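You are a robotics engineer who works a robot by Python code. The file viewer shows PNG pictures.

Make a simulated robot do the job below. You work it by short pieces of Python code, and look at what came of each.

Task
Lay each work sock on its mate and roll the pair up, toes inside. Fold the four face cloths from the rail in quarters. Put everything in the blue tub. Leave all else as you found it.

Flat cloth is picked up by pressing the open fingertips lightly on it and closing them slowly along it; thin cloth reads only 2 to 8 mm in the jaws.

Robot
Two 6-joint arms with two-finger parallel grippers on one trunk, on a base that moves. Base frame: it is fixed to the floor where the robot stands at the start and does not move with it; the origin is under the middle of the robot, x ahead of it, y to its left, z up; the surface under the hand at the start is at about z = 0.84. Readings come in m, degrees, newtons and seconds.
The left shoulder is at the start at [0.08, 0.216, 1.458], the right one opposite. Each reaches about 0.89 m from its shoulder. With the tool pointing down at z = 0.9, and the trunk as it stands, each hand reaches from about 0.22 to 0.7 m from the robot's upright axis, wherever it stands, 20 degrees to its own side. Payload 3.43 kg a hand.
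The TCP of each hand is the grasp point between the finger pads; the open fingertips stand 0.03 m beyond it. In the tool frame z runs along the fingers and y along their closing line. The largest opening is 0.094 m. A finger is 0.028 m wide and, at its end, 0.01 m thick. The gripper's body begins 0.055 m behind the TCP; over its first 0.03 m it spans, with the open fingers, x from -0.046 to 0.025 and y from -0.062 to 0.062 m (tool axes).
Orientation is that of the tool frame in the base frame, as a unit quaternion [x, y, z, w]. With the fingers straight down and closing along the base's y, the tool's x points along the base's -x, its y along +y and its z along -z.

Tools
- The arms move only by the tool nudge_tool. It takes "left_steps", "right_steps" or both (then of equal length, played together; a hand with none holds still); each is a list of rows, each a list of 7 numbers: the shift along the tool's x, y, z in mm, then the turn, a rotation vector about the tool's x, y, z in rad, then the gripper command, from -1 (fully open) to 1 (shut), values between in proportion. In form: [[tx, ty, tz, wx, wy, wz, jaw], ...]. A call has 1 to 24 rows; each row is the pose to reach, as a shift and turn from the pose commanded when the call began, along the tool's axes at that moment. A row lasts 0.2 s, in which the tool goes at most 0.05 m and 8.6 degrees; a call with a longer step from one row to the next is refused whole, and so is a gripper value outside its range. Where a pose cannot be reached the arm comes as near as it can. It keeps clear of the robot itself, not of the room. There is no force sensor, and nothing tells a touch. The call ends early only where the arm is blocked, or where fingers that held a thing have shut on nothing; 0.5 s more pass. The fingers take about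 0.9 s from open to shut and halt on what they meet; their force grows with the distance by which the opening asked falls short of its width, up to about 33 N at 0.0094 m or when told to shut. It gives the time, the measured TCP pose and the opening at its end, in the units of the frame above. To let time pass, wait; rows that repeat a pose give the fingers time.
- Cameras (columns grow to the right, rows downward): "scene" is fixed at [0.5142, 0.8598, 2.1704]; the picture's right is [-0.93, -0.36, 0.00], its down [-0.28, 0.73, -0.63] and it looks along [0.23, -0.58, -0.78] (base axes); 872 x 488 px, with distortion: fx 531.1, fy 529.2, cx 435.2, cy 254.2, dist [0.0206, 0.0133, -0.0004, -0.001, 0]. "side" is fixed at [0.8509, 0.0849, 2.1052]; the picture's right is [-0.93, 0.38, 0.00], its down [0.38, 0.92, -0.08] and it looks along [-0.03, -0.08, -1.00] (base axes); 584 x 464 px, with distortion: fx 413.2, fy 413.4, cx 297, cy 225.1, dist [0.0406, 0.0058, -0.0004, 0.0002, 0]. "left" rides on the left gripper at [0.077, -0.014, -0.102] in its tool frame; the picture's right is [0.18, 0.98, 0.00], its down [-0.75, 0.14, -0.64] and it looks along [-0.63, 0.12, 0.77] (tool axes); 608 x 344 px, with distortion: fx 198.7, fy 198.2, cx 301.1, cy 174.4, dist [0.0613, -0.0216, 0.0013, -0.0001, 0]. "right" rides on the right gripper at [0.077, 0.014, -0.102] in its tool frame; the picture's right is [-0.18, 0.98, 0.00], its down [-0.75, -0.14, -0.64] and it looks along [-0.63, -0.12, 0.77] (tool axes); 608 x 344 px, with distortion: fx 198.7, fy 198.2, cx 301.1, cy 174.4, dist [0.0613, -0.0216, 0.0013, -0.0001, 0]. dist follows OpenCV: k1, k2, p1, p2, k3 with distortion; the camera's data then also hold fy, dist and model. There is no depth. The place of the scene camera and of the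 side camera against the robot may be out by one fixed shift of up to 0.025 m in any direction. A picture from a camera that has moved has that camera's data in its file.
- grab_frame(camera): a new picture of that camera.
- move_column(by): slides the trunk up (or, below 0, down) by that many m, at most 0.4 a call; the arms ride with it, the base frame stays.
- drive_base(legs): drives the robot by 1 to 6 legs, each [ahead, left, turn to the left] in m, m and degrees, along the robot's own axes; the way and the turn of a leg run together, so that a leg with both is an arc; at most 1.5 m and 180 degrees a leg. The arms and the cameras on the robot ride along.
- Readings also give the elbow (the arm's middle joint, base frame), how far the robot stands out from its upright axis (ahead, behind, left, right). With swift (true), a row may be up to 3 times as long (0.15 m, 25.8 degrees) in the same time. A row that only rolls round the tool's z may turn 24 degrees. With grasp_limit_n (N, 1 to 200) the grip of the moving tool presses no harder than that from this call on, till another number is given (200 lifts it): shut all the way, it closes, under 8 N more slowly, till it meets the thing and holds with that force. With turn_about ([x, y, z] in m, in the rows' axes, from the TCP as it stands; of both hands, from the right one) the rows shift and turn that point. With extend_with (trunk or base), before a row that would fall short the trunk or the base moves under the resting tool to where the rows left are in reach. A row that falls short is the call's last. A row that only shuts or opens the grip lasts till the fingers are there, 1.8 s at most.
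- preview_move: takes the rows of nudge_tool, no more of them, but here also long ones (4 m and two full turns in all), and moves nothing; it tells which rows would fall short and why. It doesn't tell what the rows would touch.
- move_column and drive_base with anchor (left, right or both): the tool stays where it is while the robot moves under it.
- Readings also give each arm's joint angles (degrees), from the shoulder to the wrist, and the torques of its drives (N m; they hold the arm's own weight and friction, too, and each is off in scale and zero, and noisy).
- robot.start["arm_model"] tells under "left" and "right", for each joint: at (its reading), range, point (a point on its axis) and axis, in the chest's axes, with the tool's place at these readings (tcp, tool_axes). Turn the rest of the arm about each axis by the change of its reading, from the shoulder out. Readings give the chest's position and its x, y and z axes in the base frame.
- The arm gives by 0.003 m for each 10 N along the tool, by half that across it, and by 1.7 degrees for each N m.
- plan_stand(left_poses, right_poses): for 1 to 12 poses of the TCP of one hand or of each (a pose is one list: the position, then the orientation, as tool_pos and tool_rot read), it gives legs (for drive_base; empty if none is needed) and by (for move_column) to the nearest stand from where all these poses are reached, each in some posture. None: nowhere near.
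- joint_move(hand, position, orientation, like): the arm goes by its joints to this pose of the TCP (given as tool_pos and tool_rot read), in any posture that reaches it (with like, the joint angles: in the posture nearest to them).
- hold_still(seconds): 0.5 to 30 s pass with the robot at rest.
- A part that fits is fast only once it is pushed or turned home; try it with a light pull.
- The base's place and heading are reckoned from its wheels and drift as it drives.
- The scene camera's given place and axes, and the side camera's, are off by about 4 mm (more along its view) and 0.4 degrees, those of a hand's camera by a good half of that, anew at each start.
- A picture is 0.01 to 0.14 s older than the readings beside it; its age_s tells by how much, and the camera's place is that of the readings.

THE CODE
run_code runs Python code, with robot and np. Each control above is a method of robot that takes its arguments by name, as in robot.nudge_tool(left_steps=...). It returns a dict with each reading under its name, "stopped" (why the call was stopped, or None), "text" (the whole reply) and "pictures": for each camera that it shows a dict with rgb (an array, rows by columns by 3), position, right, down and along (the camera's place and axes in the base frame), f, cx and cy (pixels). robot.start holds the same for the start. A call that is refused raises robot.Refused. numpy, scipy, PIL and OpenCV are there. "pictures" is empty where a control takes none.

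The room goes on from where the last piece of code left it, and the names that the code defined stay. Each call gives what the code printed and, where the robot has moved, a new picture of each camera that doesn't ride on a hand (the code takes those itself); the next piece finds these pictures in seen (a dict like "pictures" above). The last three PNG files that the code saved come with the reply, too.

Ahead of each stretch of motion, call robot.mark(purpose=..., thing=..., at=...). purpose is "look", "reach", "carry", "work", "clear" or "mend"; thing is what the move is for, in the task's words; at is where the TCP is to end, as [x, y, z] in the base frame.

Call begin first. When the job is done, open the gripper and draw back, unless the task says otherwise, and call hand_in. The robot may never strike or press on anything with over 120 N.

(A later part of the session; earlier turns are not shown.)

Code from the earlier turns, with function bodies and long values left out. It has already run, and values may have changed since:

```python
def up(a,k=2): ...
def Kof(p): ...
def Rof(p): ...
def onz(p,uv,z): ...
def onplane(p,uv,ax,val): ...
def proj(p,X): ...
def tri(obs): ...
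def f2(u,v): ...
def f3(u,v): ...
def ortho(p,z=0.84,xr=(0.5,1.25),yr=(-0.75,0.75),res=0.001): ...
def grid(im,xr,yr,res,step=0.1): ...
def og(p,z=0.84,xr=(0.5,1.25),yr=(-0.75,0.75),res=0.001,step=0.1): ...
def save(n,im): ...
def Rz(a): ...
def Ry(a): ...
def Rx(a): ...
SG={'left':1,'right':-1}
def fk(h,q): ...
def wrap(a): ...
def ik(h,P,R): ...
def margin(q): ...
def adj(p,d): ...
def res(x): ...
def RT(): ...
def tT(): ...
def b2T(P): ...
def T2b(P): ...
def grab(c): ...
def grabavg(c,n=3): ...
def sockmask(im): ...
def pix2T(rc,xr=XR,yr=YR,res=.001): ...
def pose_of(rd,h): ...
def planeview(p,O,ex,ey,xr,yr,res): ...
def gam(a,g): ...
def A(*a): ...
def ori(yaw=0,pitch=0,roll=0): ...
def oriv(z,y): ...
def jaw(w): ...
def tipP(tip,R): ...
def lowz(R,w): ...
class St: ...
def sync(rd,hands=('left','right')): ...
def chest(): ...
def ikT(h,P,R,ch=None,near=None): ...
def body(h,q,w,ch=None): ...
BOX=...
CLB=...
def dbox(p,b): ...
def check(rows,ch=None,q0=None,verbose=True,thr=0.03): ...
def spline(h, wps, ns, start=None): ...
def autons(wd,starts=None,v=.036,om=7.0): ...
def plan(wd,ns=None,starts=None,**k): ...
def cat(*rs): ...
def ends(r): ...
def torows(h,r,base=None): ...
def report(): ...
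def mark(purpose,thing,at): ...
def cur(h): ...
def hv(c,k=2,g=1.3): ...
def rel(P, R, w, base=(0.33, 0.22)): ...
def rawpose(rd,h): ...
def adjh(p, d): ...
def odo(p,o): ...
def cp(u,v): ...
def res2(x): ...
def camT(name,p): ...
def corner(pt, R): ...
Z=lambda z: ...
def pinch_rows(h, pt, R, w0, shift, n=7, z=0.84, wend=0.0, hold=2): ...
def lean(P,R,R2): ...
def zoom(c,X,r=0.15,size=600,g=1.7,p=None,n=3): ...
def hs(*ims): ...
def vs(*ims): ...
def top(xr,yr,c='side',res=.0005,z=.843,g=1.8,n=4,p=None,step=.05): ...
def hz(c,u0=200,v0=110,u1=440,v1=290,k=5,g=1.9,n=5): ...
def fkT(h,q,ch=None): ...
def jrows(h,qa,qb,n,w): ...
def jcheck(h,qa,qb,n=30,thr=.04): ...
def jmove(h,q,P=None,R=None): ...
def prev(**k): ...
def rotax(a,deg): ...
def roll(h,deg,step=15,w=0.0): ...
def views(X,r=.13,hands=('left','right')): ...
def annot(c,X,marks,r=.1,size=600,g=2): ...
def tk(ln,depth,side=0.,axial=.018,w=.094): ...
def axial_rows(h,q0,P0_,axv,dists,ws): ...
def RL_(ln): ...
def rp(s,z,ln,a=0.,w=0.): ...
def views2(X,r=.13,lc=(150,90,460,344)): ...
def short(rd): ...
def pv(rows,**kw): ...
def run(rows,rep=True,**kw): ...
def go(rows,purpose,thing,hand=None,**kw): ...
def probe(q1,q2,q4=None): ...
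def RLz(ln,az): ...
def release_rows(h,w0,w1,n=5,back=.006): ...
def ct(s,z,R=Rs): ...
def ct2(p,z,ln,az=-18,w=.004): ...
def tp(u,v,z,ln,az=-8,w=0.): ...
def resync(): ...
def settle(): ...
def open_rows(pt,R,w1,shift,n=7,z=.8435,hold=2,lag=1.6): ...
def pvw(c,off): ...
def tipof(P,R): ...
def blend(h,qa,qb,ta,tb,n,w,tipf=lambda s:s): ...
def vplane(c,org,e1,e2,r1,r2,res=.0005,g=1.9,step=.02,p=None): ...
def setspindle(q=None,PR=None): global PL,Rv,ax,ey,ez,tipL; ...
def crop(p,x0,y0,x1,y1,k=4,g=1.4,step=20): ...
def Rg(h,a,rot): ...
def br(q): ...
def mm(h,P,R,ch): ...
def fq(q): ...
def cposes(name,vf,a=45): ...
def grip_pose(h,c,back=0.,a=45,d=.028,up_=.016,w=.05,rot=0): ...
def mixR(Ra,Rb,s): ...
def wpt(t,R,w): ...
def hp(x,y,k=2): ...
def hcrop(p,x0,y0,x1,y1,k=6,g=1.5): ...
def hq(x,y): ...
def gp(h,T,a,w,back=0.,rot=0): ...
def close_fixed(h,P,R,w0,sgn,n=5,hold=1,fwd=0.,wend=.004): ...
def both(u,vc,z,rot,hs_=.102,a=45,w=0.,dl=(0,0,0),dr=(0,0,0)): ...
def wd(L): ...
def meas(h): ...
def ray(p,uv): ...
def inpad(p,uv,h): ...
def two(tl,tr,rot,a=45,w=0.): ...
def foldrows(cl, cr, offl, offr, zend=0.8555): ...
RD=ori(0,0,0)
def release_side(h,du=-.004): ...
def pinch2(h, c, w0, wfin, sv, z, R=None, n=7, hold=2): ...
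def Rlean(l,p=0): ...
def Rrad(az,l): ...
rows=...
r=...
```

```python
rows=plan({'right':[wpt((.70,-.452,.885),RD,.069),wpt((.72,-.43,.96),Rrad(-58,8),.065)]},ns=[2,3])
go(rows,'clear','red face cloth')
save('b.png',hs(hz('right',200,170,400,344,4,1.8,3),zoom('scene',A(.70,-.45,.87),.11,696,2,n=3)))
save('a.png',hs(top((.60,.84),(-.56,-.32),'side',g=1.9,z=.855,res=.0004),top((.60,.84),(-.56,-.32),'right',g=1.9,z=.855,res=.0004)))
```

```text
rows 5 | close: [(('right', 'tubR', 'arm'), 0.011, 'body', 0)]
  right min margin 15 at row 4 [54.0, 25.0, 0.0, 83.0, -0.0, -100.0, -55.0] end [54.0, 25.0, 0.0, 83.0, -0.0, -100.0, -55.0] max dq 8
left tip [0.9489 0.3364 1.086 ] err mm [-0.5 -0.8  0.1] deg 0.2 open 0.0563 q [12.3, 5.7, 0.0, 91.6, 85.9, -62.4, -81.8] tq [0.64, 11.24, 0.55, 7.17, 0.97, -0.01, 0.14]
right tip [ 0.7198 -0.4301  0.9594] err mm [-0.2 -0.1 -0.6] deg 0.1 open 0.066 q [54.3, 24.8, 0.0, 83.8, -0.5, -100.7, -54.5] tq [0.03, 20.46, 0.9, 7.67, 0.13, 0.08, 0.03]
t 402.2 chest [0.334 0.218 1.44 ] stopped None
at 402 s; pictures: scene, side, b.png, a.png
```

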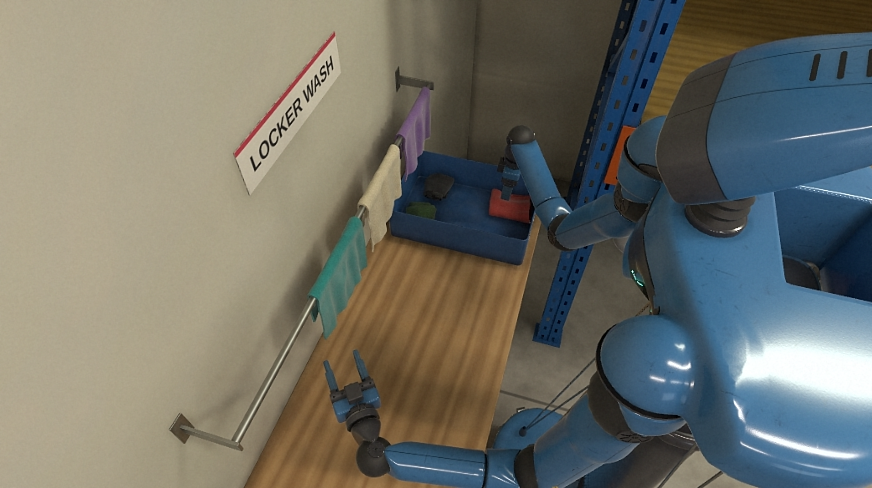

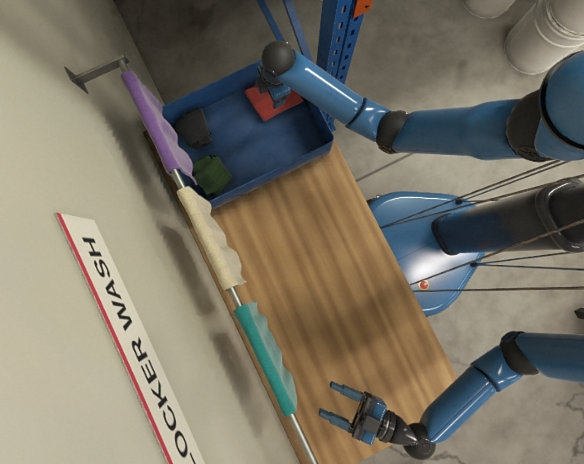

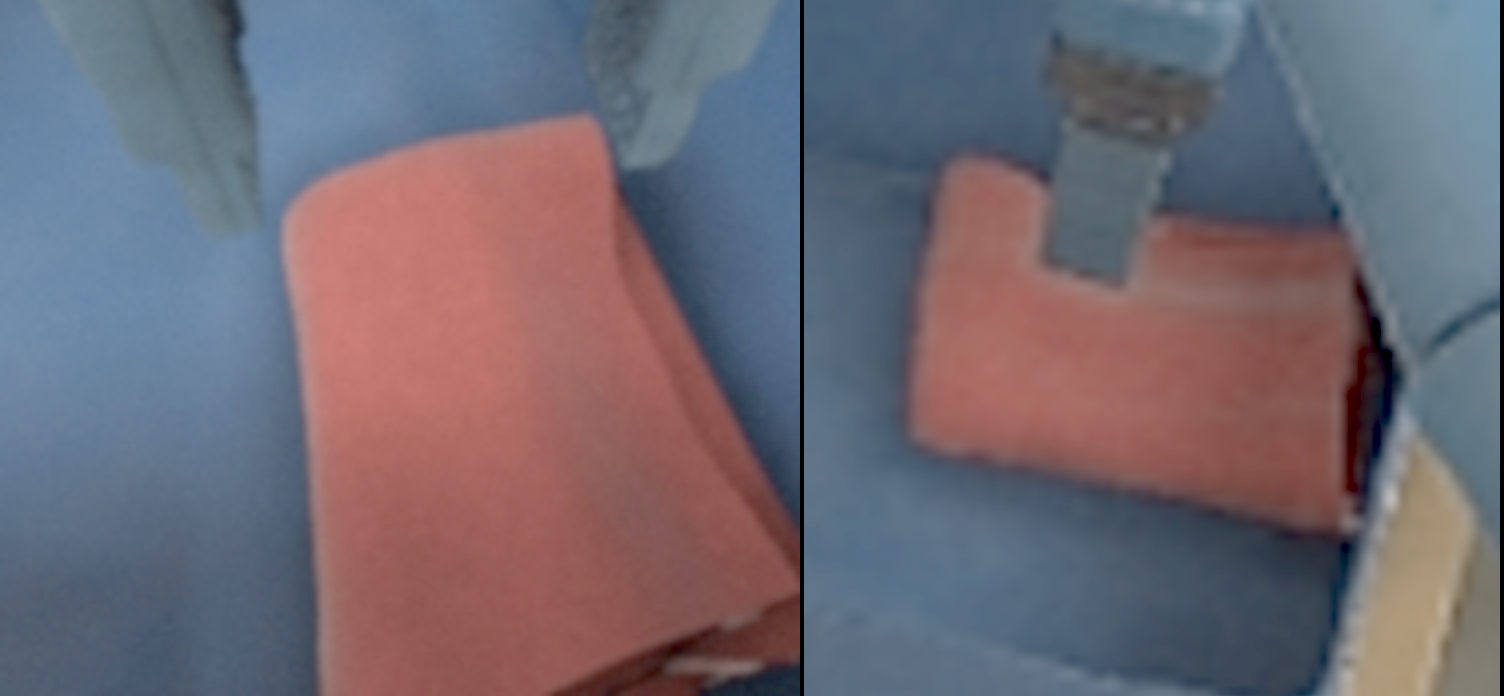

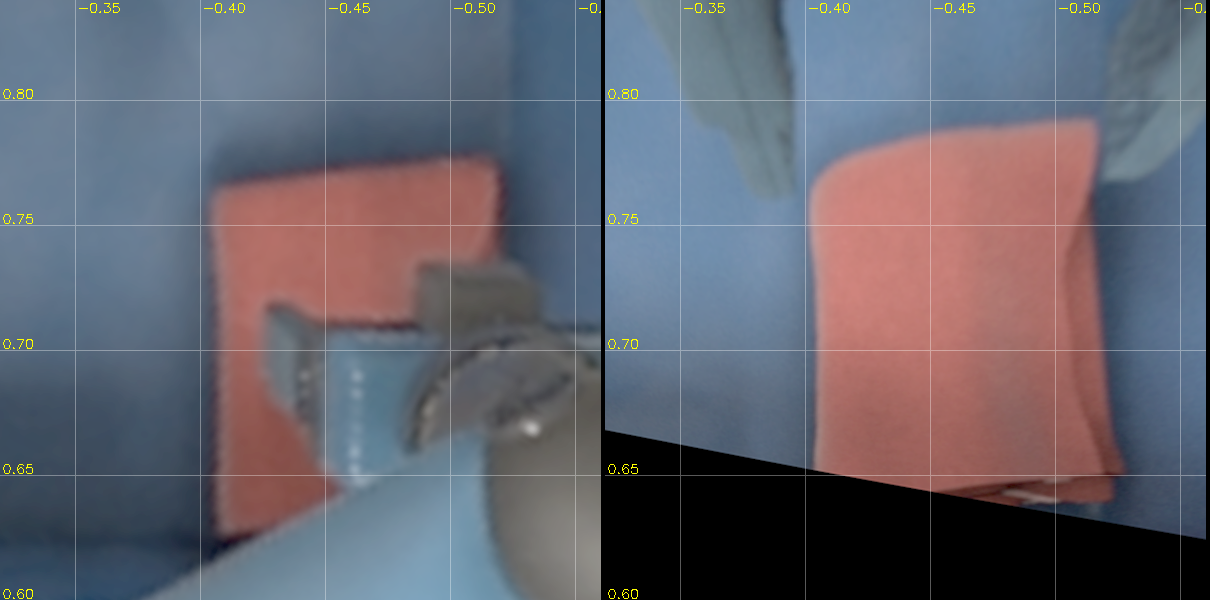

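```python
Rr=cur('right')[1];gr=gp('right',(1.003,.088,1.081),45,.046,.08)
rows=plan({'right':[wpt((.77,-.33,1.03),mixR(Rr,gr[1],.25),.06),wpt((.87,-.13,1.075),mixR(Rr,gr[1],.7),.05),gr]},ns=[4,6,5])
go(rows,'reach','teal face cloth')
pl=grabavg('left',3);ps=grabavg('scene',3);pr=grabavg('right',3);pd=grabavg('side',3)
save('a.png',hs(hcrop(pl,260,190,420,330,4),hcrop(pr,200,180,360,320,4)))
save('b.png',hs(crop(ps,305,235,385,355,6),crop(pd,230,285,320,425,5)))
```

```text
rows 15 | close: []
  right min margin 6 at row 3 [53.0, 18.0, 0.0, 103.0, 24.0, -109.0, -52.0] end [20.0, 6.0, 0.0, 91.0, 87.0, -66.0, -83.0] max dq 8
left tip [0.9487 0.3365 1.086 ] err mm [-0.7 -0.7  0.1] deg 0.2 open 0.0563 q [12.3, 5.7, 0.0, 91.6, 86.0, -62.4, -81.8] tq [0.62, 11.54, 0.72, 6.55, 0.97, -0.04, 0.11]
right tip [0.9458 0.0308 1.0816] err mm [-0.7 -0.6  0.4] deg 0.4 open 0.0469 q [20.4, 5.6, 0.0, 90.5, 87.7, -65.6, -83.3] tq [0.02, 13.51, 0.68, 8.89, 1.41, 0.02, 0.15]
t 405.8 chest [0.333 0.219 1.44 ] stopped None
at 406 s; pictures: scene, side, a.png, b.png
```

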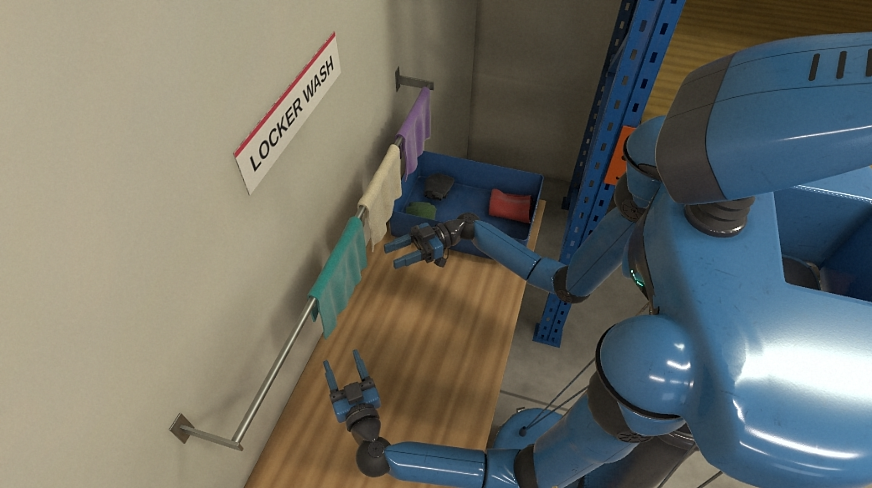

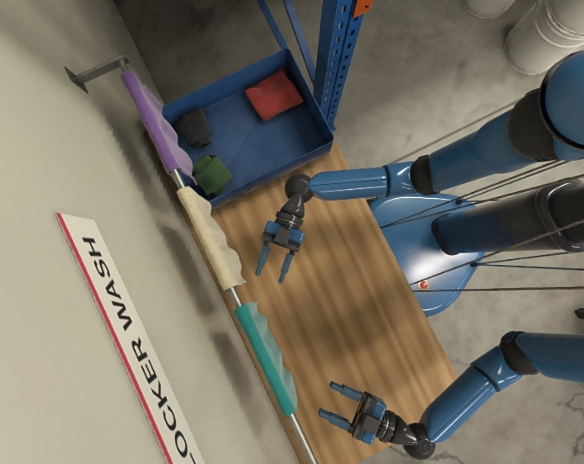

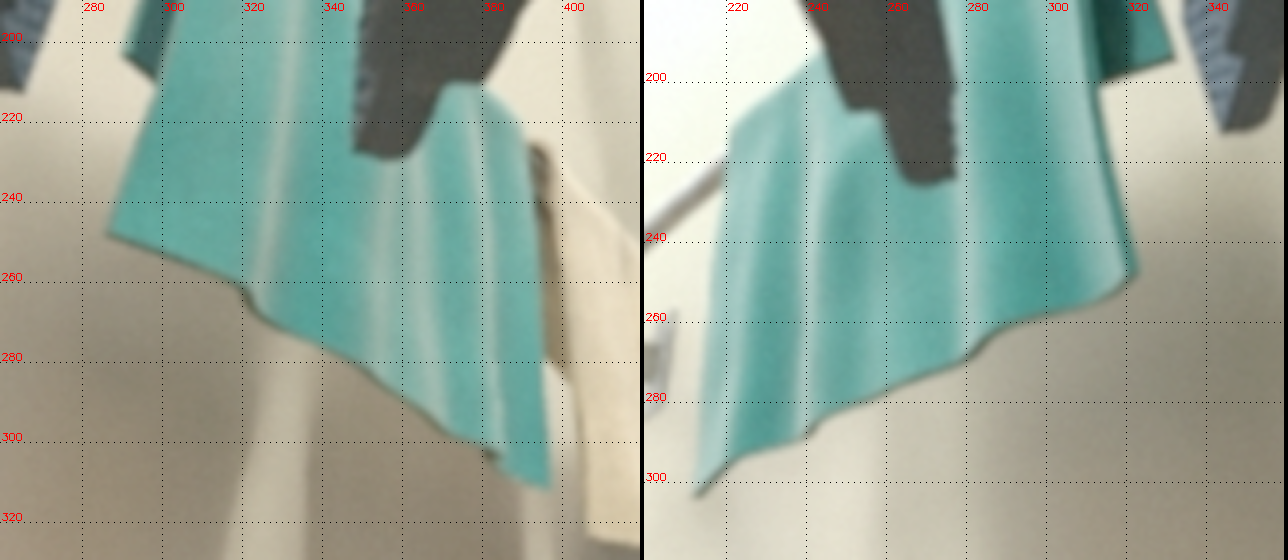

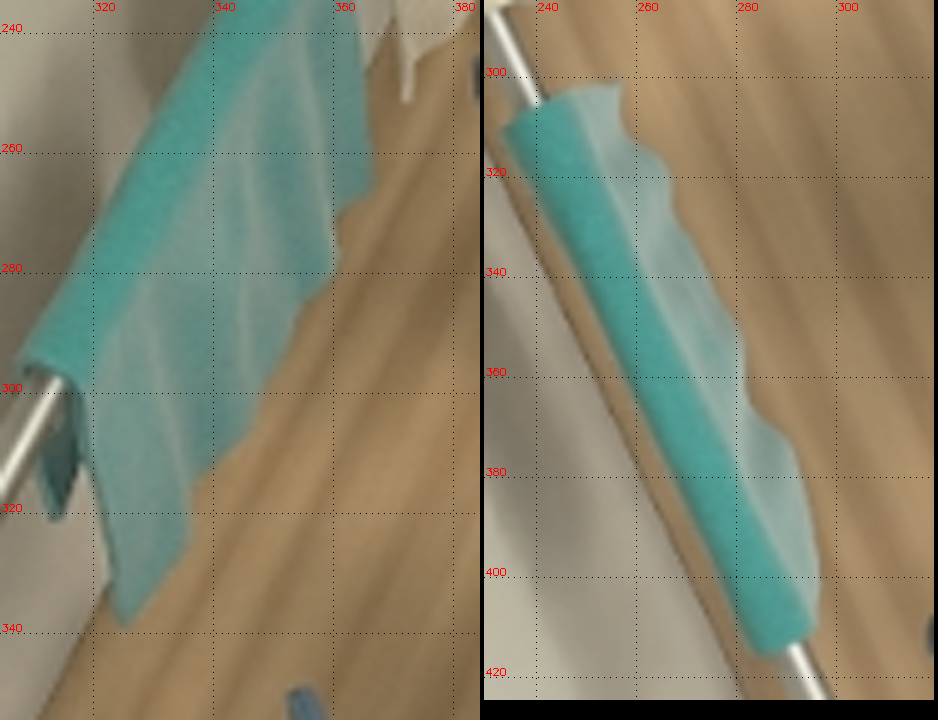

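```python
EL=tri([(pl,hq(286,248)),(pr,hq(212,304)),(ps,(325.3,339))]);ER=tri([(pl,hq(397,312)),(pr,hq(323,248)),(ps,(366.5,266.5)),(pd,(256.7,301))]);print(EL,ER)
print([onz(pd,uv,1.067).round(3)[:2].tolist() for uv in [(256.7,301),(257,308),(261,313),(266,318),(267,327),(281,354),(283,366),(290,372),(294,385),(296.5,400)]])
print([onz(ps,uv,1.07).round(3)[:2].tolist() for uv in [(325.3,339),(330,333),(335,326),(337,315)]])
```

```text
(array([1.0054, 0.2956, 1.0723]), [0.001, 0.0011, 0.0012]) (array([0.9947, 0.0645, 1.0655]), [0.0007, 0.0005, 0.0008, 0.001])
[[0.996, 0.065], [1.002, 0.08], [0.999, 0.095], [0.993, 0.112], [1.001, 0.132], [0.998, 0.205], [1.007, 0.232], [0.998, 0.252], [1.003, 0.284], [1.013, 0.317]]
[[1.005, 0.295], [1.001, 0.277], [0.998, 0.256], [1.006, 0.226]]
at 406 s; pictures: none, as the robot has not moved
```

```python
def grasp_rows(h,E,a,drag,w=.054,delta=.027,up_=.012,clear=.008):
    # insert round the side edge, draw the edge toward the robot with the outer pad, close with that pad still
    R=Rg(h,a,0);s=SG[h];yo=R[:,1]*s;z=R[:,2];E=A(*E)
    if drag>0:
        T=E+delta*z-(w/2-clear)*yo+Z(up_);T2=T+A(-drag,0,.002)
        r=plan({h:[wpt(T-.03*z,R,w),wpt(T,R,w),wpt(T2,R,w)]},ns=[2,3,max(2,int(drag/.012))])[h]
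        return r+close_fixed(h,r[-1][0],R,w,s,n=5,hold=1,fwd=.002)
    T=E+(delta-.004)*z-.004*yo+Z(up_)
    r=plan({h:[wpt(T-.03*z,R,w),wpt(T,R,w)]},ns=[2,3])[h]
    return r+[(r[-1][0]+.004*yo*min(1,i/4),R,w*f) for i,f in enumerate((.8,.6,.4,.2,0,0))]
def pad(rows):
    n=max(len(r) for r in rows.values());return {h:r+[r[-1]]*(n-len(r)) for h,r in rows.items()}
rows=pad({'left':grasp_rows('left',EL[0],52,.055),'right':grasp_rows('right',ER[0],45,0,w=.044)})
ok=go(rows,'reach','teal face cloth',hand='right')
save('a.png',hs(hz('left',220,100,420,290,3,1.6,3),hz('right',190,100,390,290,3,1.6,3)))
save('b.png',hs(zoom('scene',A(1.0,.18,1.1),.18,600,1.5,n=2),zoom('side',A(1.0,.18,1.1),.18,600,1.5,n=2)))
```

```text
rows 15 | close: [(('left', 'teal', 'tip'), -0.015, 'tip', 7), (('right', 'cream', 'arm'), -0.007, 'body', 9), (('right', 'teal', 'arm'), 0.011, 'fing', 9), (('right', 'cream', 'tip'), 0.015, 'tip', 0), (('right', 'teal', 'tip'), -0.022, 'tip', 9)]
  left min margin 56 at row 8 [2.0, 6.0, 0.0, 91.0, 85.0, -54.0, -81.0] end [4.0, 9.0, 0.0, 87.0, 86.0, -56.0, -83.0] max dq 5
  right min margin 53 at row 0 [17.0, 8.0, 0.0, 87.0, 87.0, -62.0, -84.0] end [11.0, 14.0, 0.0, 79.0, 88.0, -57.0, -86.0] max dq 3
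left tip [0.9729 0.2756 1.0864] err mm [-0.1 -0.9  0.3] deg 0.3 open 0.0034 q [3.9, 9.4, 0.0, 87.1, 85.3, -56.1, -82.1] tq [0.76, 12.11, 1.14, 7.52, 0.83, 0.09, 0.16]
right tip [1.0104 0.0808 1.0784] err mm [-0.6  0.   0.8] deg 0.3 open 0.0032 q [11.4, 13.6, 0.0, 79.7, 88.1, -56.6, -86.5] tq [-0.36, 17.07, 0.63, 8.57, 1.41, 0.05, 0.09]
t 409.4 chest [0.333 0.219 1.44 ] stopped None
at 409 s; pictures: scene, side, a.png, b.png
```

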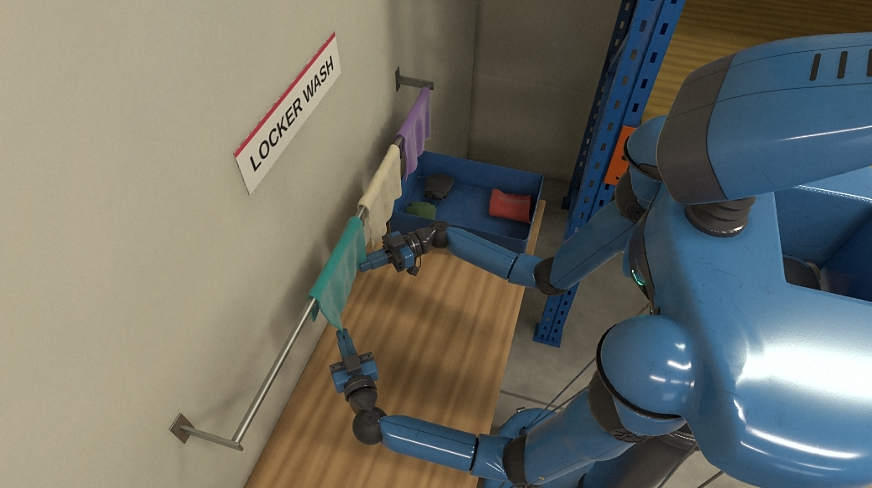

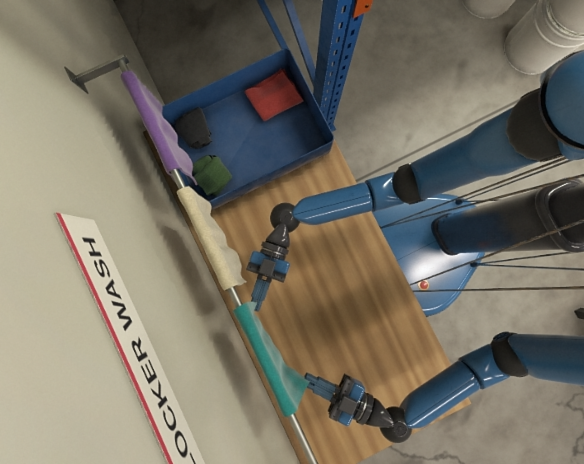

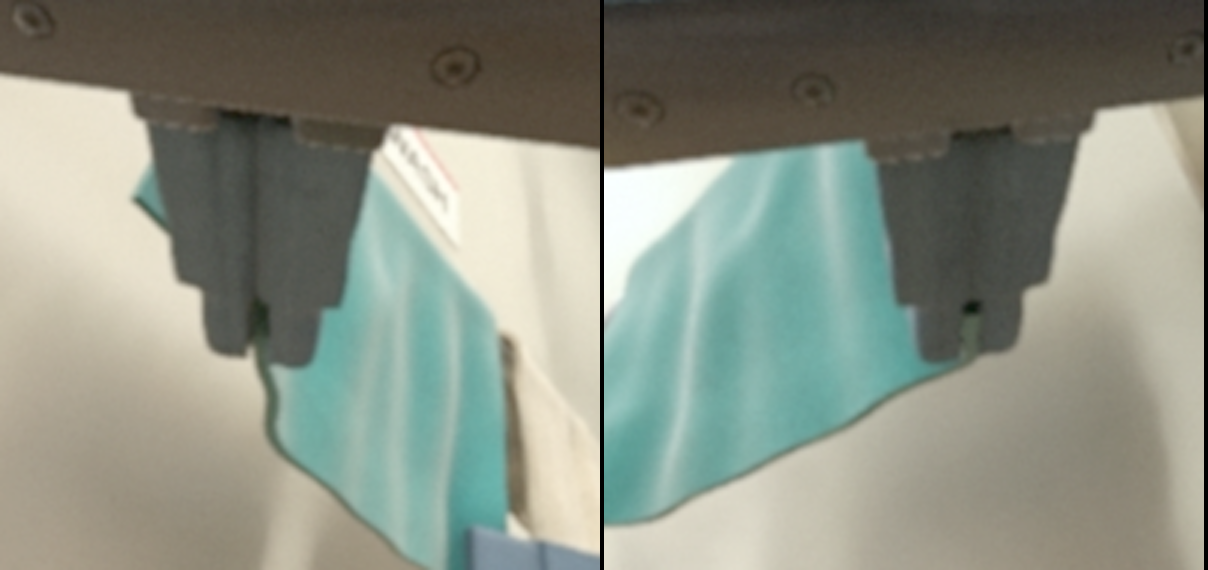

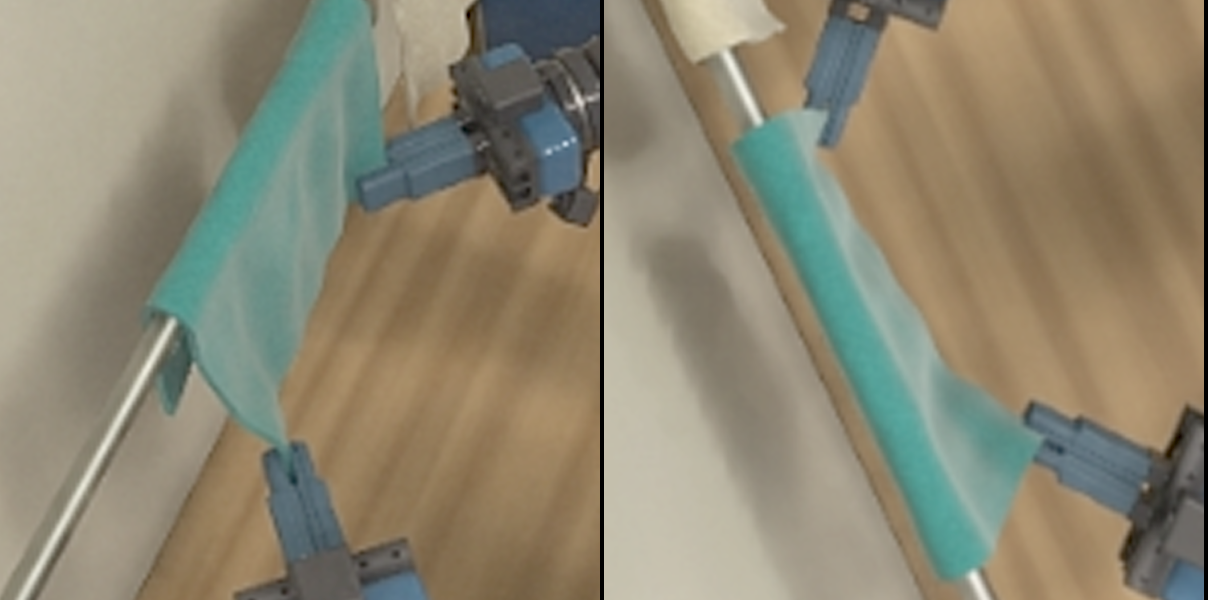

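```python
CLB.pop('teal',None)
VF=.18
L=[both(.93,.178,1.105,8,.099,47,dl=(-.008,0,.004)),both(.85,.18,1.14,20,.1),both(.785,VF,1.14,34,.1),both(.765,VF,1.11,45,.1)]
rows=plan(wd(L),ns=[4,4,4,4])
ok=go(rows,'carry','teal face cloth',hand='right')
pl=grabavg('left',3);ps=grabavg('scene',3);pr=grabavg('right',3);pd=grabavg('side',3)
save('b.png',hs(crop(ps,400,250,480,380,5),crop(pd,320,240,410,370,5)))
save('c.png',hs(hcrop(pl,400,240,480,330,7),hcrop(pr,140,240,220,330,7)))
```

```text
rows 16 | close: [(('right', 'cream', 'arm'), 0.011, 'body', 0)]
  left min margin 7 at row 13 [3.0, -14.0, 0.0, 140.0, 48.0, -82.0, -12.0] end [3.0, -14.0, 0.0, 138.0, 47.0, -84.0, -9.0] max dq 7
  right min margin 10 at row 13 [21.0, -11.0, 0.0, 137.0, 59.0, -94.0, -20.0] end [21.0, -11.0, 0.0, 135.0, 57.0, -96.0, -18.0] max dq 7
left tip [0.7651 0.2795 1.1098] err mm [ 0.  -0.5 -0.2] deg 0.3 open 0.0034 q [3.0, -13.7, 0.0, 138.0, 47.2, -84.1, -9.5] tq [1.33, 4.6, 0.43, 6.36, 0.78, 0.49, 0.15]
right tip [0.7643 0.0799 1.1103] err mm [-0.8 -0.1  0.2] deg 0.2 open 0.003 q [20.7, -11.0, 0.0, 135.6, 57.6, -96.0, -18.0] tq [-0.42, 6.12, 0.74, 7.61, 1.19, 0.69, 0.15]
t 413.1 chest [0.334 0.219 1.44 ] stopped None
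at 416 s; pictures: scene, side, b.png, c.png
```

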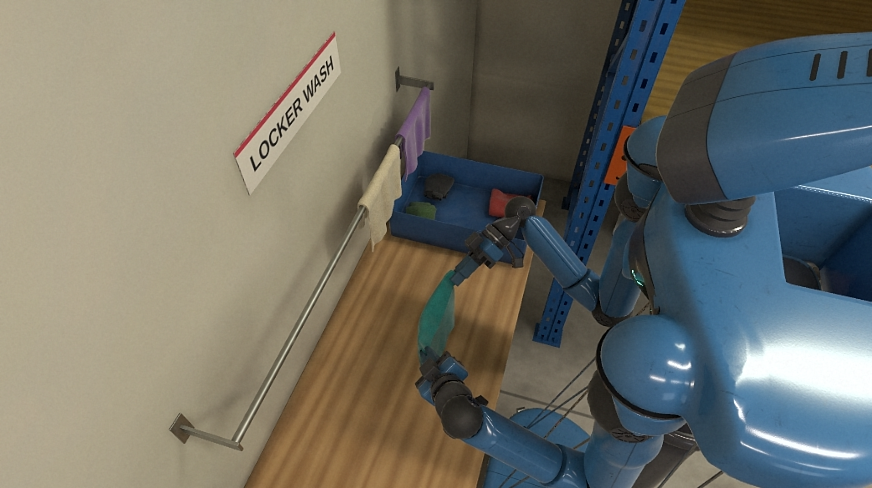

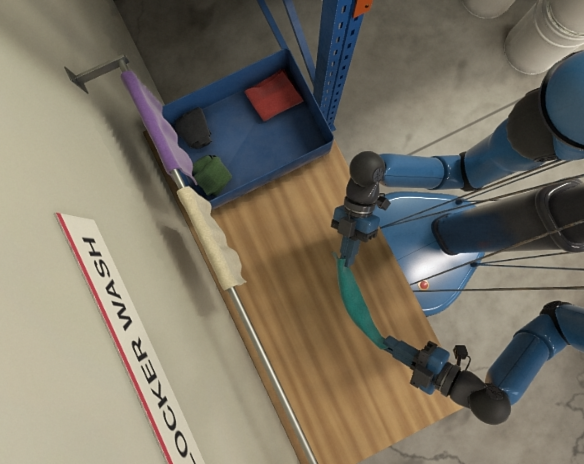

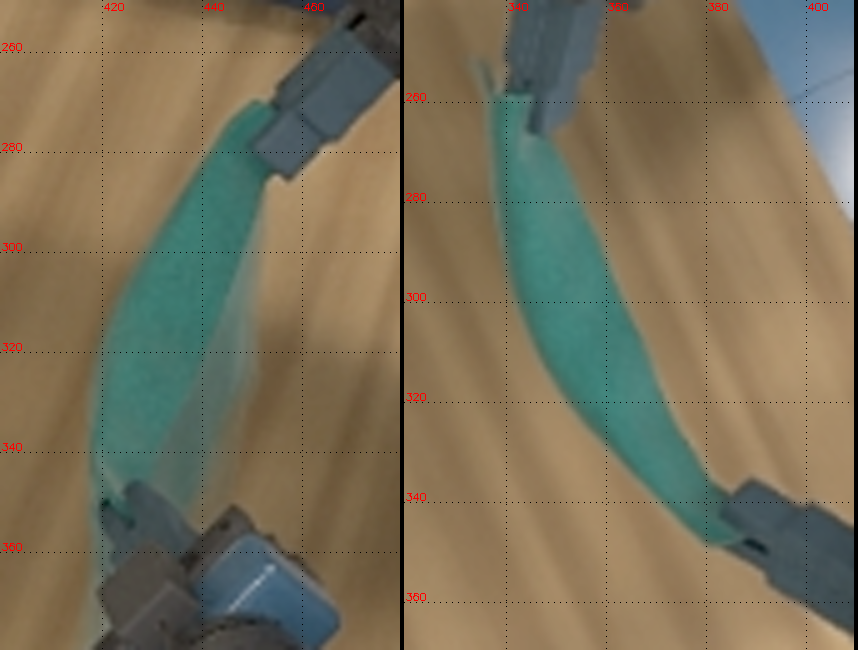

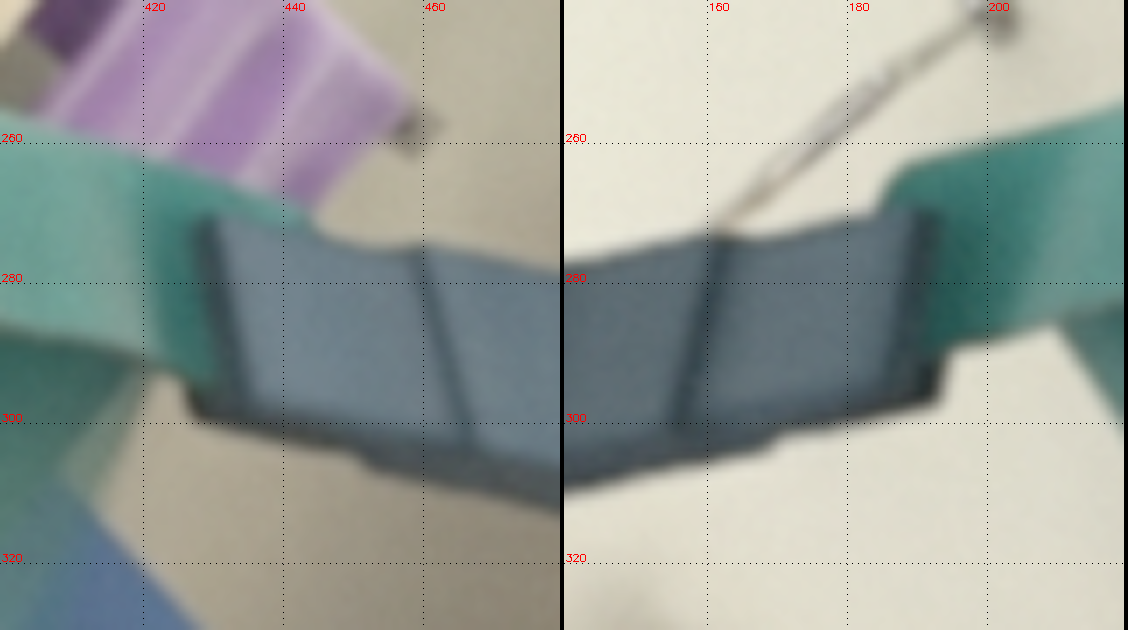

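```python
print(inpad(pl,hq(426,294),'right'),inpad(pr,hq(194,290),'left'),inpad(pl,hq(445,272),'right'),inpad(pr,hq(184,268),'left'))
HS=.102
L=[both(.78,VF,1.06,48,HS),both(.825,VF,1.023,52,HS),both(.87,VF,.983,56,HS),both(.905,VF,.948,60,HS)]
rows=plan(wd(L),ns=[3,3,3,3])
ok=go(rows,'work','teal face cloth',hand='right')
save('a.png',hs(top((.68,1.0),(.0,.36),'side',g=1.4),top((.68,1.0),(.0,.36),'scene',g=1.4)))
```

```text
[0.0113 0.     0.0019] [ 0.008  -0.      0.0039] [-0.0172  0.     -0.025 ] [-0.0191 -0.     -0.0124]
rows 12 | close: []
  left min margin 12 at row 0 [3.0, -14.0, 0.0, 135.0, 48.0, -83.0, -11.0] end [2.0, 8.0, 0.0, 89.0, 48.0, -76.0, -18.0] max dq 5
  right min margin 14 at row 0 [20.0, -11.0, 0.0, 133.0, 57.0, -95.0, -20.0] end [12.0, 10.0, 0.0, 87.0, 51.0, -83.0, -25.0] max dq 5
left tip [0.904  0.2813 0.9484] err mm [-1.1 -0.9  0.5] deg 0.5 open 0.0033 q [1.9, 8.0, 0.0, 89.9, 47.3, -75.7, -17.2] tq [0.6, 11.45, 0.46, 7.12, 0.75, 0.2, 0.26]
right tip [0.9045 0.0776 0.9494] err mm [-0.6 -0.4  1.4] deg 0.4 open 0.003 q [12.4, 9.9, 0.0, 87.4, 50.6, -83.4, -25.2] tq [0.44, 14.56, 0.65, 8.51, 1.32, 0.32, 0.16]
t 420.7 chest [0.333 0.219 1.44 ] stopped None
at 421 s; pictures: scene, side, a.png
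```

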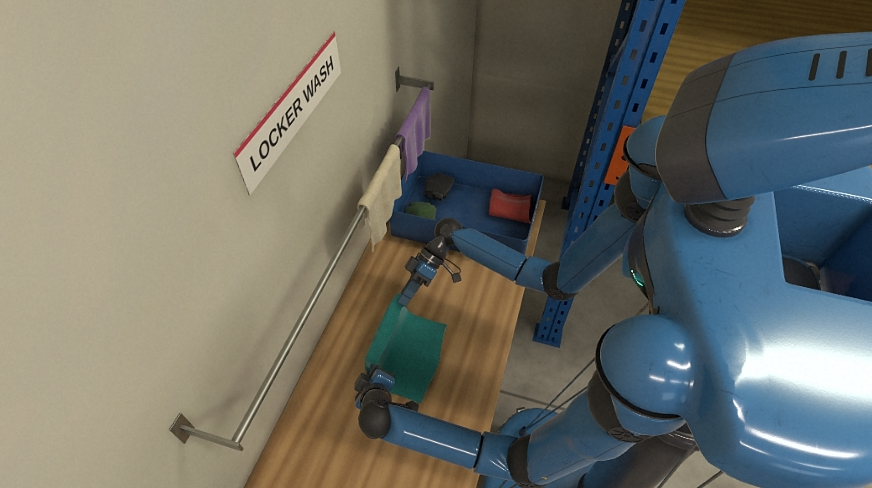

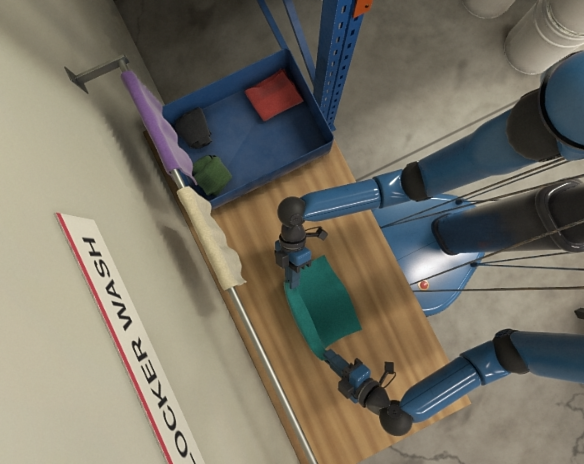

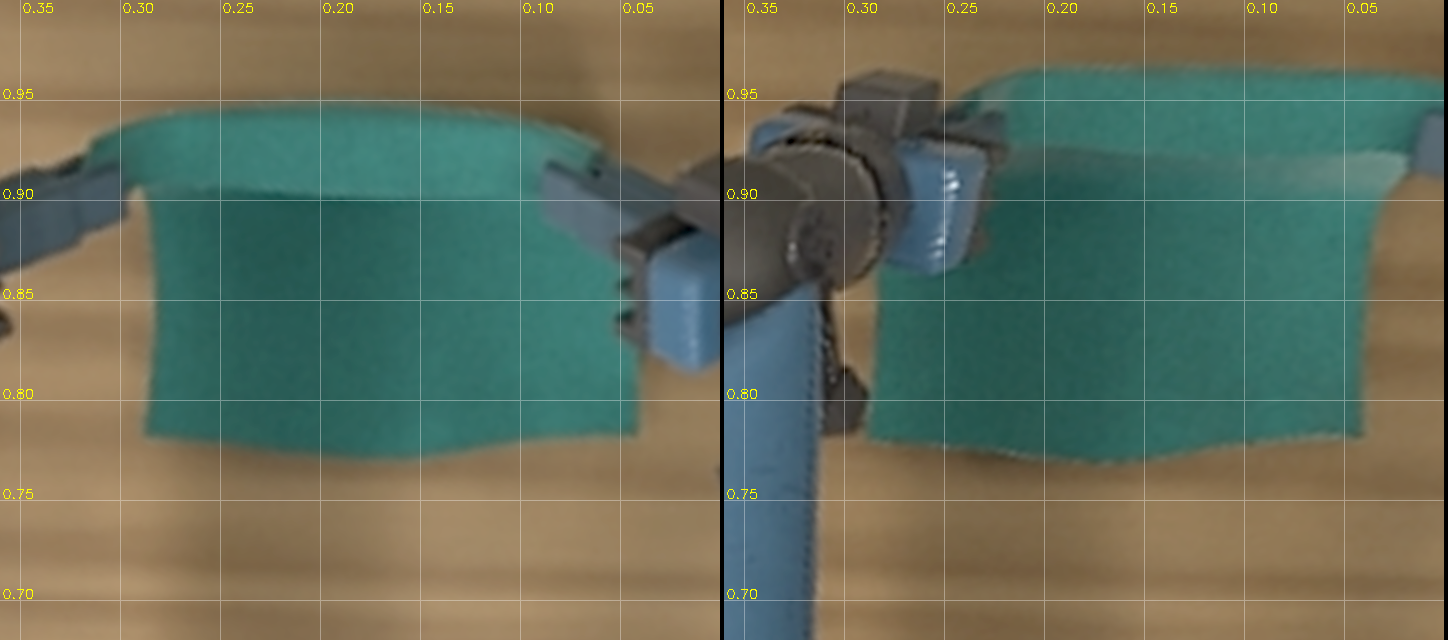

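```python
rows=foldrows((.778,.288),(.778,.041),(.010,.017),(.011,.023),zend=.8535)
ok=go(rows,'work','teal face cloth',hand='right')
save('a.png',hs(top((.70,.98),(.0,.34),'side',g=1.5),top((.70,.98),(.0,.34),'scene',g=1.5)))
save('b.png',hs(top((.72,.92),(.16,.36),'left',g=1.5,z=.845),top((.72,.92),(-.02,.18),'right',g=1.5,z=.845)))
```

```text
rows 11 | close: [(('left', 'table', 'tip'), 0.009, 'tip', 10), (('right', 'table', 'tip'), 0.009, 'tip', 10)]
  left min margin 31 at row 8 [-1.0, 1.0, 0.0, 89.0, 42.0, -84.0, -4.0] end [-1.0, 1.0, 0.0, 86.0, 42.0, -84.0, -4.0] max dq 2
  right min margin 20 at row 8 [15.0, 3.0, 0.0, 87.0, 42.0, -95.0, -16.0] end [15.0, 3.0, 0.0, 84.0, 42.0, -94.0, -16.0] max dq 2
left tip [0.788  0.2709 0.8532] err mm [-0.  -0.  -0.3] deg 0.2 open 0.0034 q [-0.7, 1.0, 0.0, 86.4, 42.3, -83.8, -4.6] tq [0.44, 9.19, 0.78, 6.21, 0.5, -0.21, 0.11]
right tip [0.7892 0.0642 0.8539] err mm [0.3 0.2 0.4] deg 0.4 open 0.003 q [14.7, 3.5, 0.0, 83.6, 41.7, -94.2, -16.7] tq [-0.49, 11.68, 0.62, 7.63, 0.94, -0.15, 0.2]
t 423.3 chest [0.334 0.219 1.44 ] stopped None
at 423 s; pictures: scene, side, a.png, b.png
```

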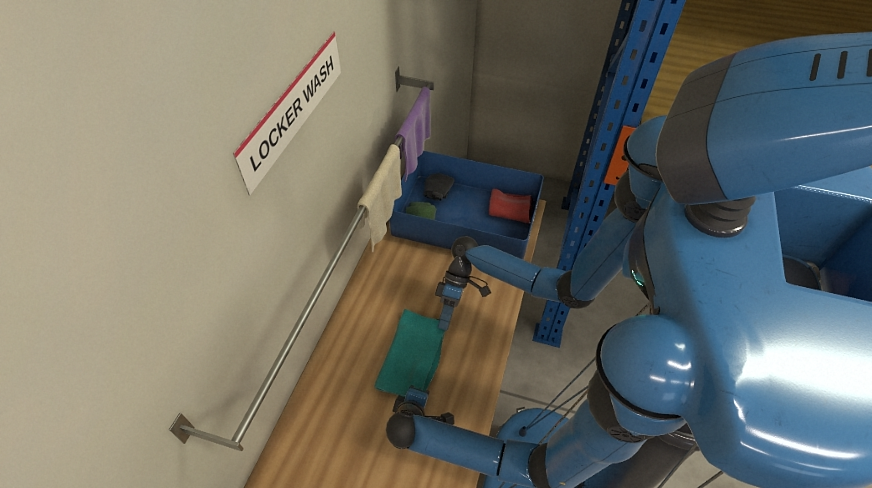

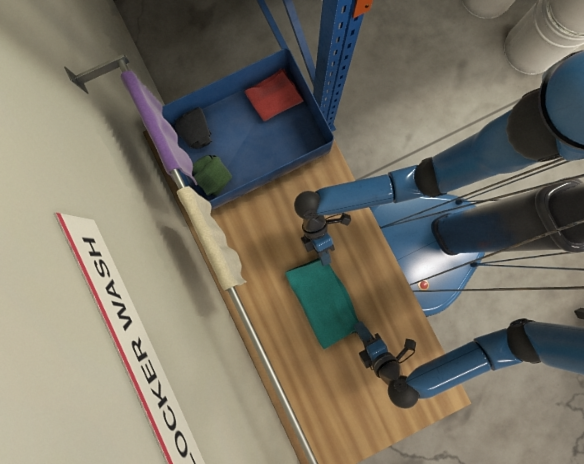

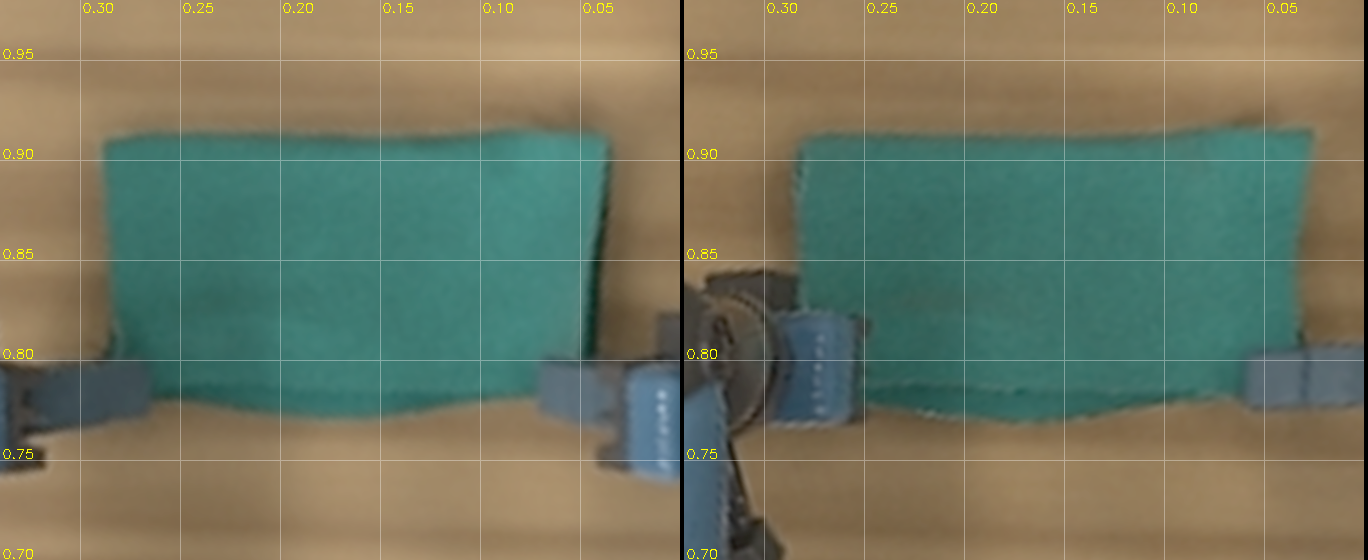

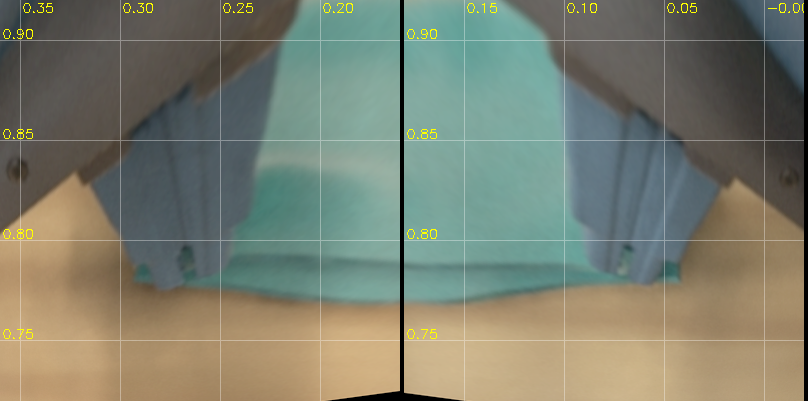

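```python
rl={h:release_side(h,-.005) for h in SG};st={h:rl[h][-1] for h in SG}
gl=gp('left',(1.0,.25,1.076),48,.054,.095)
Rl=st['left'][1];Rr=st['right'][1]
nx=plan({'left':[wpt((.80,.335,.92),mixR(Rl,gl[1],.25),.035),wpt((.87,.34,1.01),mixR(Rl,gl[1],.7),.05),gl],
         'right':[wpt((.795,.035,.90),mixR(Rr,RD,.3),.04),wpt((.825,.11,.91),mixR(Rr,RD,.8),.06),wpt((.838,.163,.89),RD,.064)]},ns=[3,5,4],starts=st)
ok=go(cat(rl,nx),'clear','teal face cloth',hand='right')
save('a.png',hs(top((.70,.98),(.0,.34),'side',g=1.5,z=.846),top((.70,.98),(.0,.34),'scene',g=1.5,z=.846)))
save('b.png',top((.70,.98),(.0,.34),'right',g=1.5,z=.846))
```

```text
rows 18 | close: [(('left', 'table', 'tip'), 0.006, 'tip', 1), (('right', 'table', 'tip'), 0.006, 'tip', 1)]
  left min margin 26 at row 5 [3.0, -0.0, 0.0, 91.0, 42.0, -89.0, -5.0] end [10.0, 2.0, 0.0, 94.0, 86.0, -58.0, -83.0] max dq 8
  right min margin 11 at row 13 [-10.0, 10.0, 0.0, 96.0, 8.0, -104.0, 12.0] end [-21.0, 16.0, 0.0, 85.0, -0.0, -101.0, 21.0] max dq 5
left tip [0.9355 0.32   1.0762] err mm [-0.9 -0.5  0.2] deg 0.2 open 0.0534 q [9.7, 2.1, 0.0, 93.9, 86.1, -57.9, -82.9] tq [0.51, 9.9, 0.73, 7.35, 0.89, 0.06, 0.17]
right tip [0.8368 0.1629 0.8911] err mm [-1.3 -0.1  1.1] deg 0.1 open 0.064 q [-20.9, 15.8, 0.0, 85.2, 0.0, -100.9, 20.8] tq [0.04, 16.28, 0.97, 7.9, 0.22, 0.05, -0.01]
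t 427.6 chest [0.333 0.219 1.44 ] stopped None
at 428 s; pictures: scene, side, a.png, b.png
```

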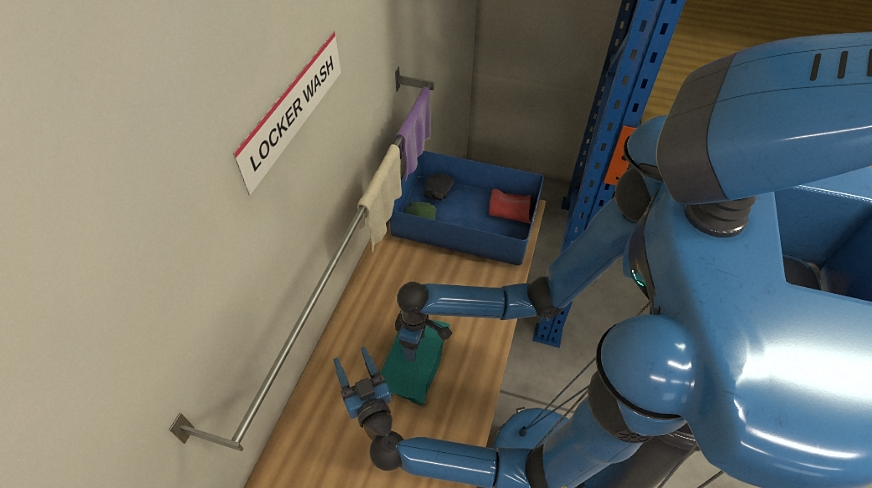

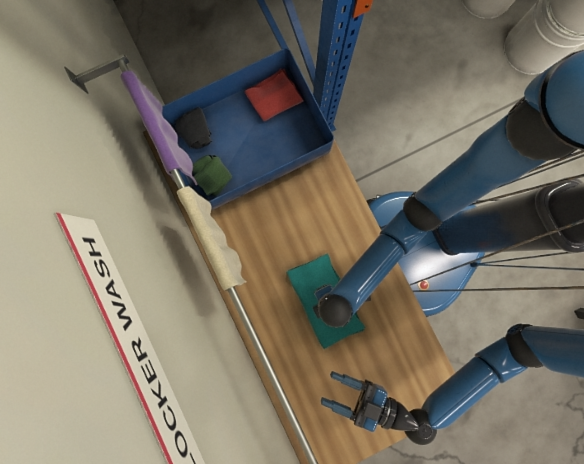

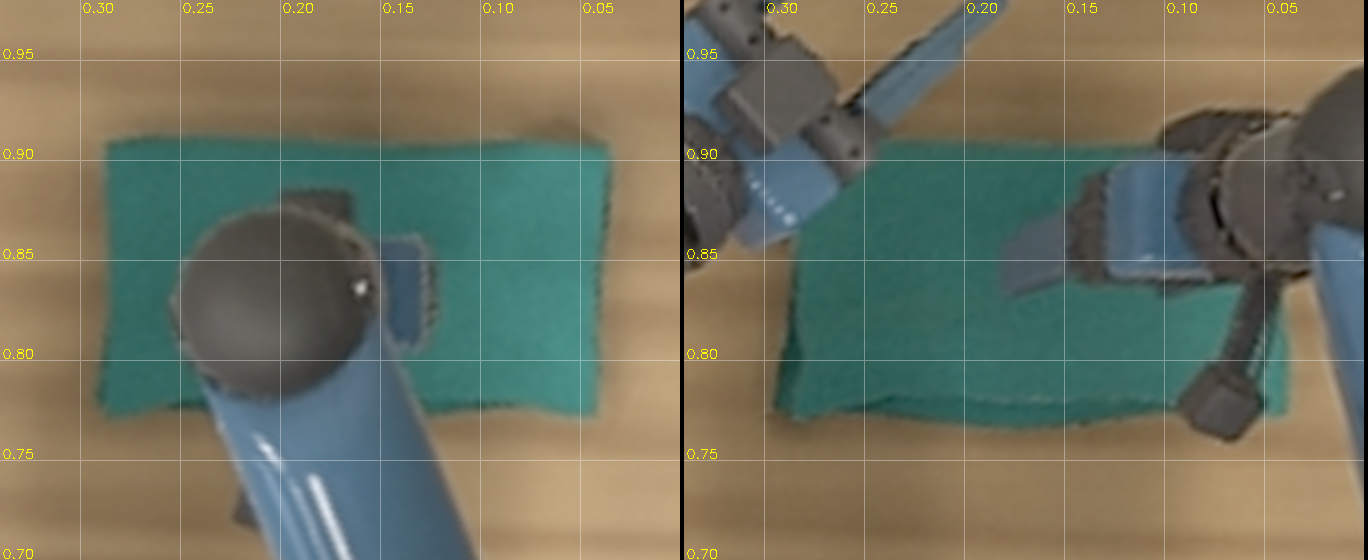

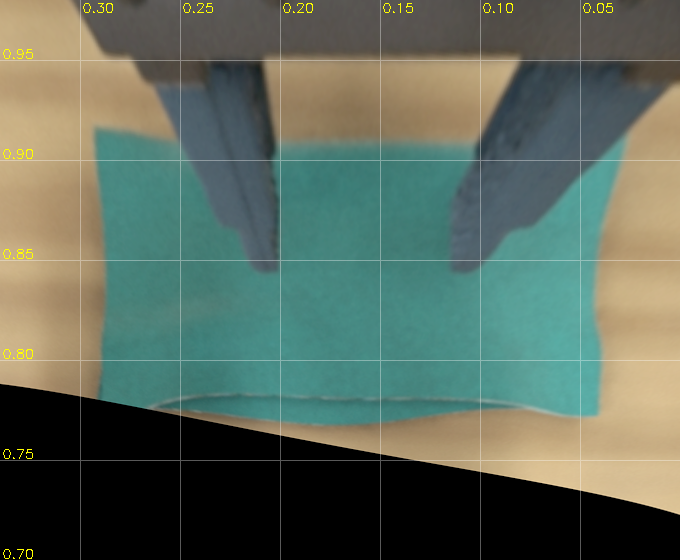

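```python
rows=plan({'right':[wpt((.839,.160,.862),RD,.064),wpt((.839,.160,.8425),RD,.064)]},ns=[2,3])
go(rows,'reach','teal face cloth')
z=meas('right')[0][2];print(z)
if z>.8435:
    r=pinch2('right',(.839,.160),.064,.012,0,min(z-.0025,.8435),n=8)
    mark('work','teal face cloth',r[-1][0]);run({'right':r})
save('b.png',hs(hz('right',120,130,480,344,2,1.5,3),zoom('scene',A(.84,.16,.86),.14,560,1.6,n=2)))
```

```text
rows 5 | close: [(('right', 'table', 'tip'), 0.003, 'tip', 4)]
  right min margin 17 at row 0 [-21.0, 16.0, 0.0, 82.0, -0.0, -98.0, 20.0] end [-20.0, 16.0, 0.0, 76.0, -0.0, -92.0, 20.0] max dq 2
left tip [0.935  0.3202 1.0762] err mm [-1.4 -0.4  0.2] deg 0.1 open 0.0534 q [9.7, 2.1, 0.0, 93.9, 86.1, -57.9, -82.9] tq [0.6, 10.68, 0.92, 6.78, 0.94, -0.06, 0.16]
right tip [0.8393 0.16   0.8464] err mm [ 0.1 -0.   3.9] deg 0.2 open 0.064 q [-20.4, 16.0, 0.0, 76.8, 0.0, -92.7, 20.3] tq [-0.42, 14.44, 0.54, 5.96, 0.13, 0.52, 0.07]
t 429.1 chest [0.332 0.219 1.44 ] stopped None
0.8464002401678773
left tip [0.9356 0.3207 1.0759] err mm [-0.8  0.1  0. ] deg 0.2 open 0.0534 q [9.7, 2.1, 0.0, 94.0, 86.0, -57.9, -82.8] tq [0.55, 10.69, 0.23, 7.1, 1.0, -0.1, 0.11]
right tip [0.8401 0.1609 0.8477] err mm [0.9 0.8 4.2] deg 0.4 open 0.0106 q [-20.4, 15.9, 0.0, 77.3, 0.0, -92.8, 20.3] tq [0.2, 12.35, 1.03, 4.52, -0.1, -0.56, 0.09]
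t 432.7 chest [0.333 0.219 1.44 ] stopped None
at 433 s; pictures: scene, side, b.png
```

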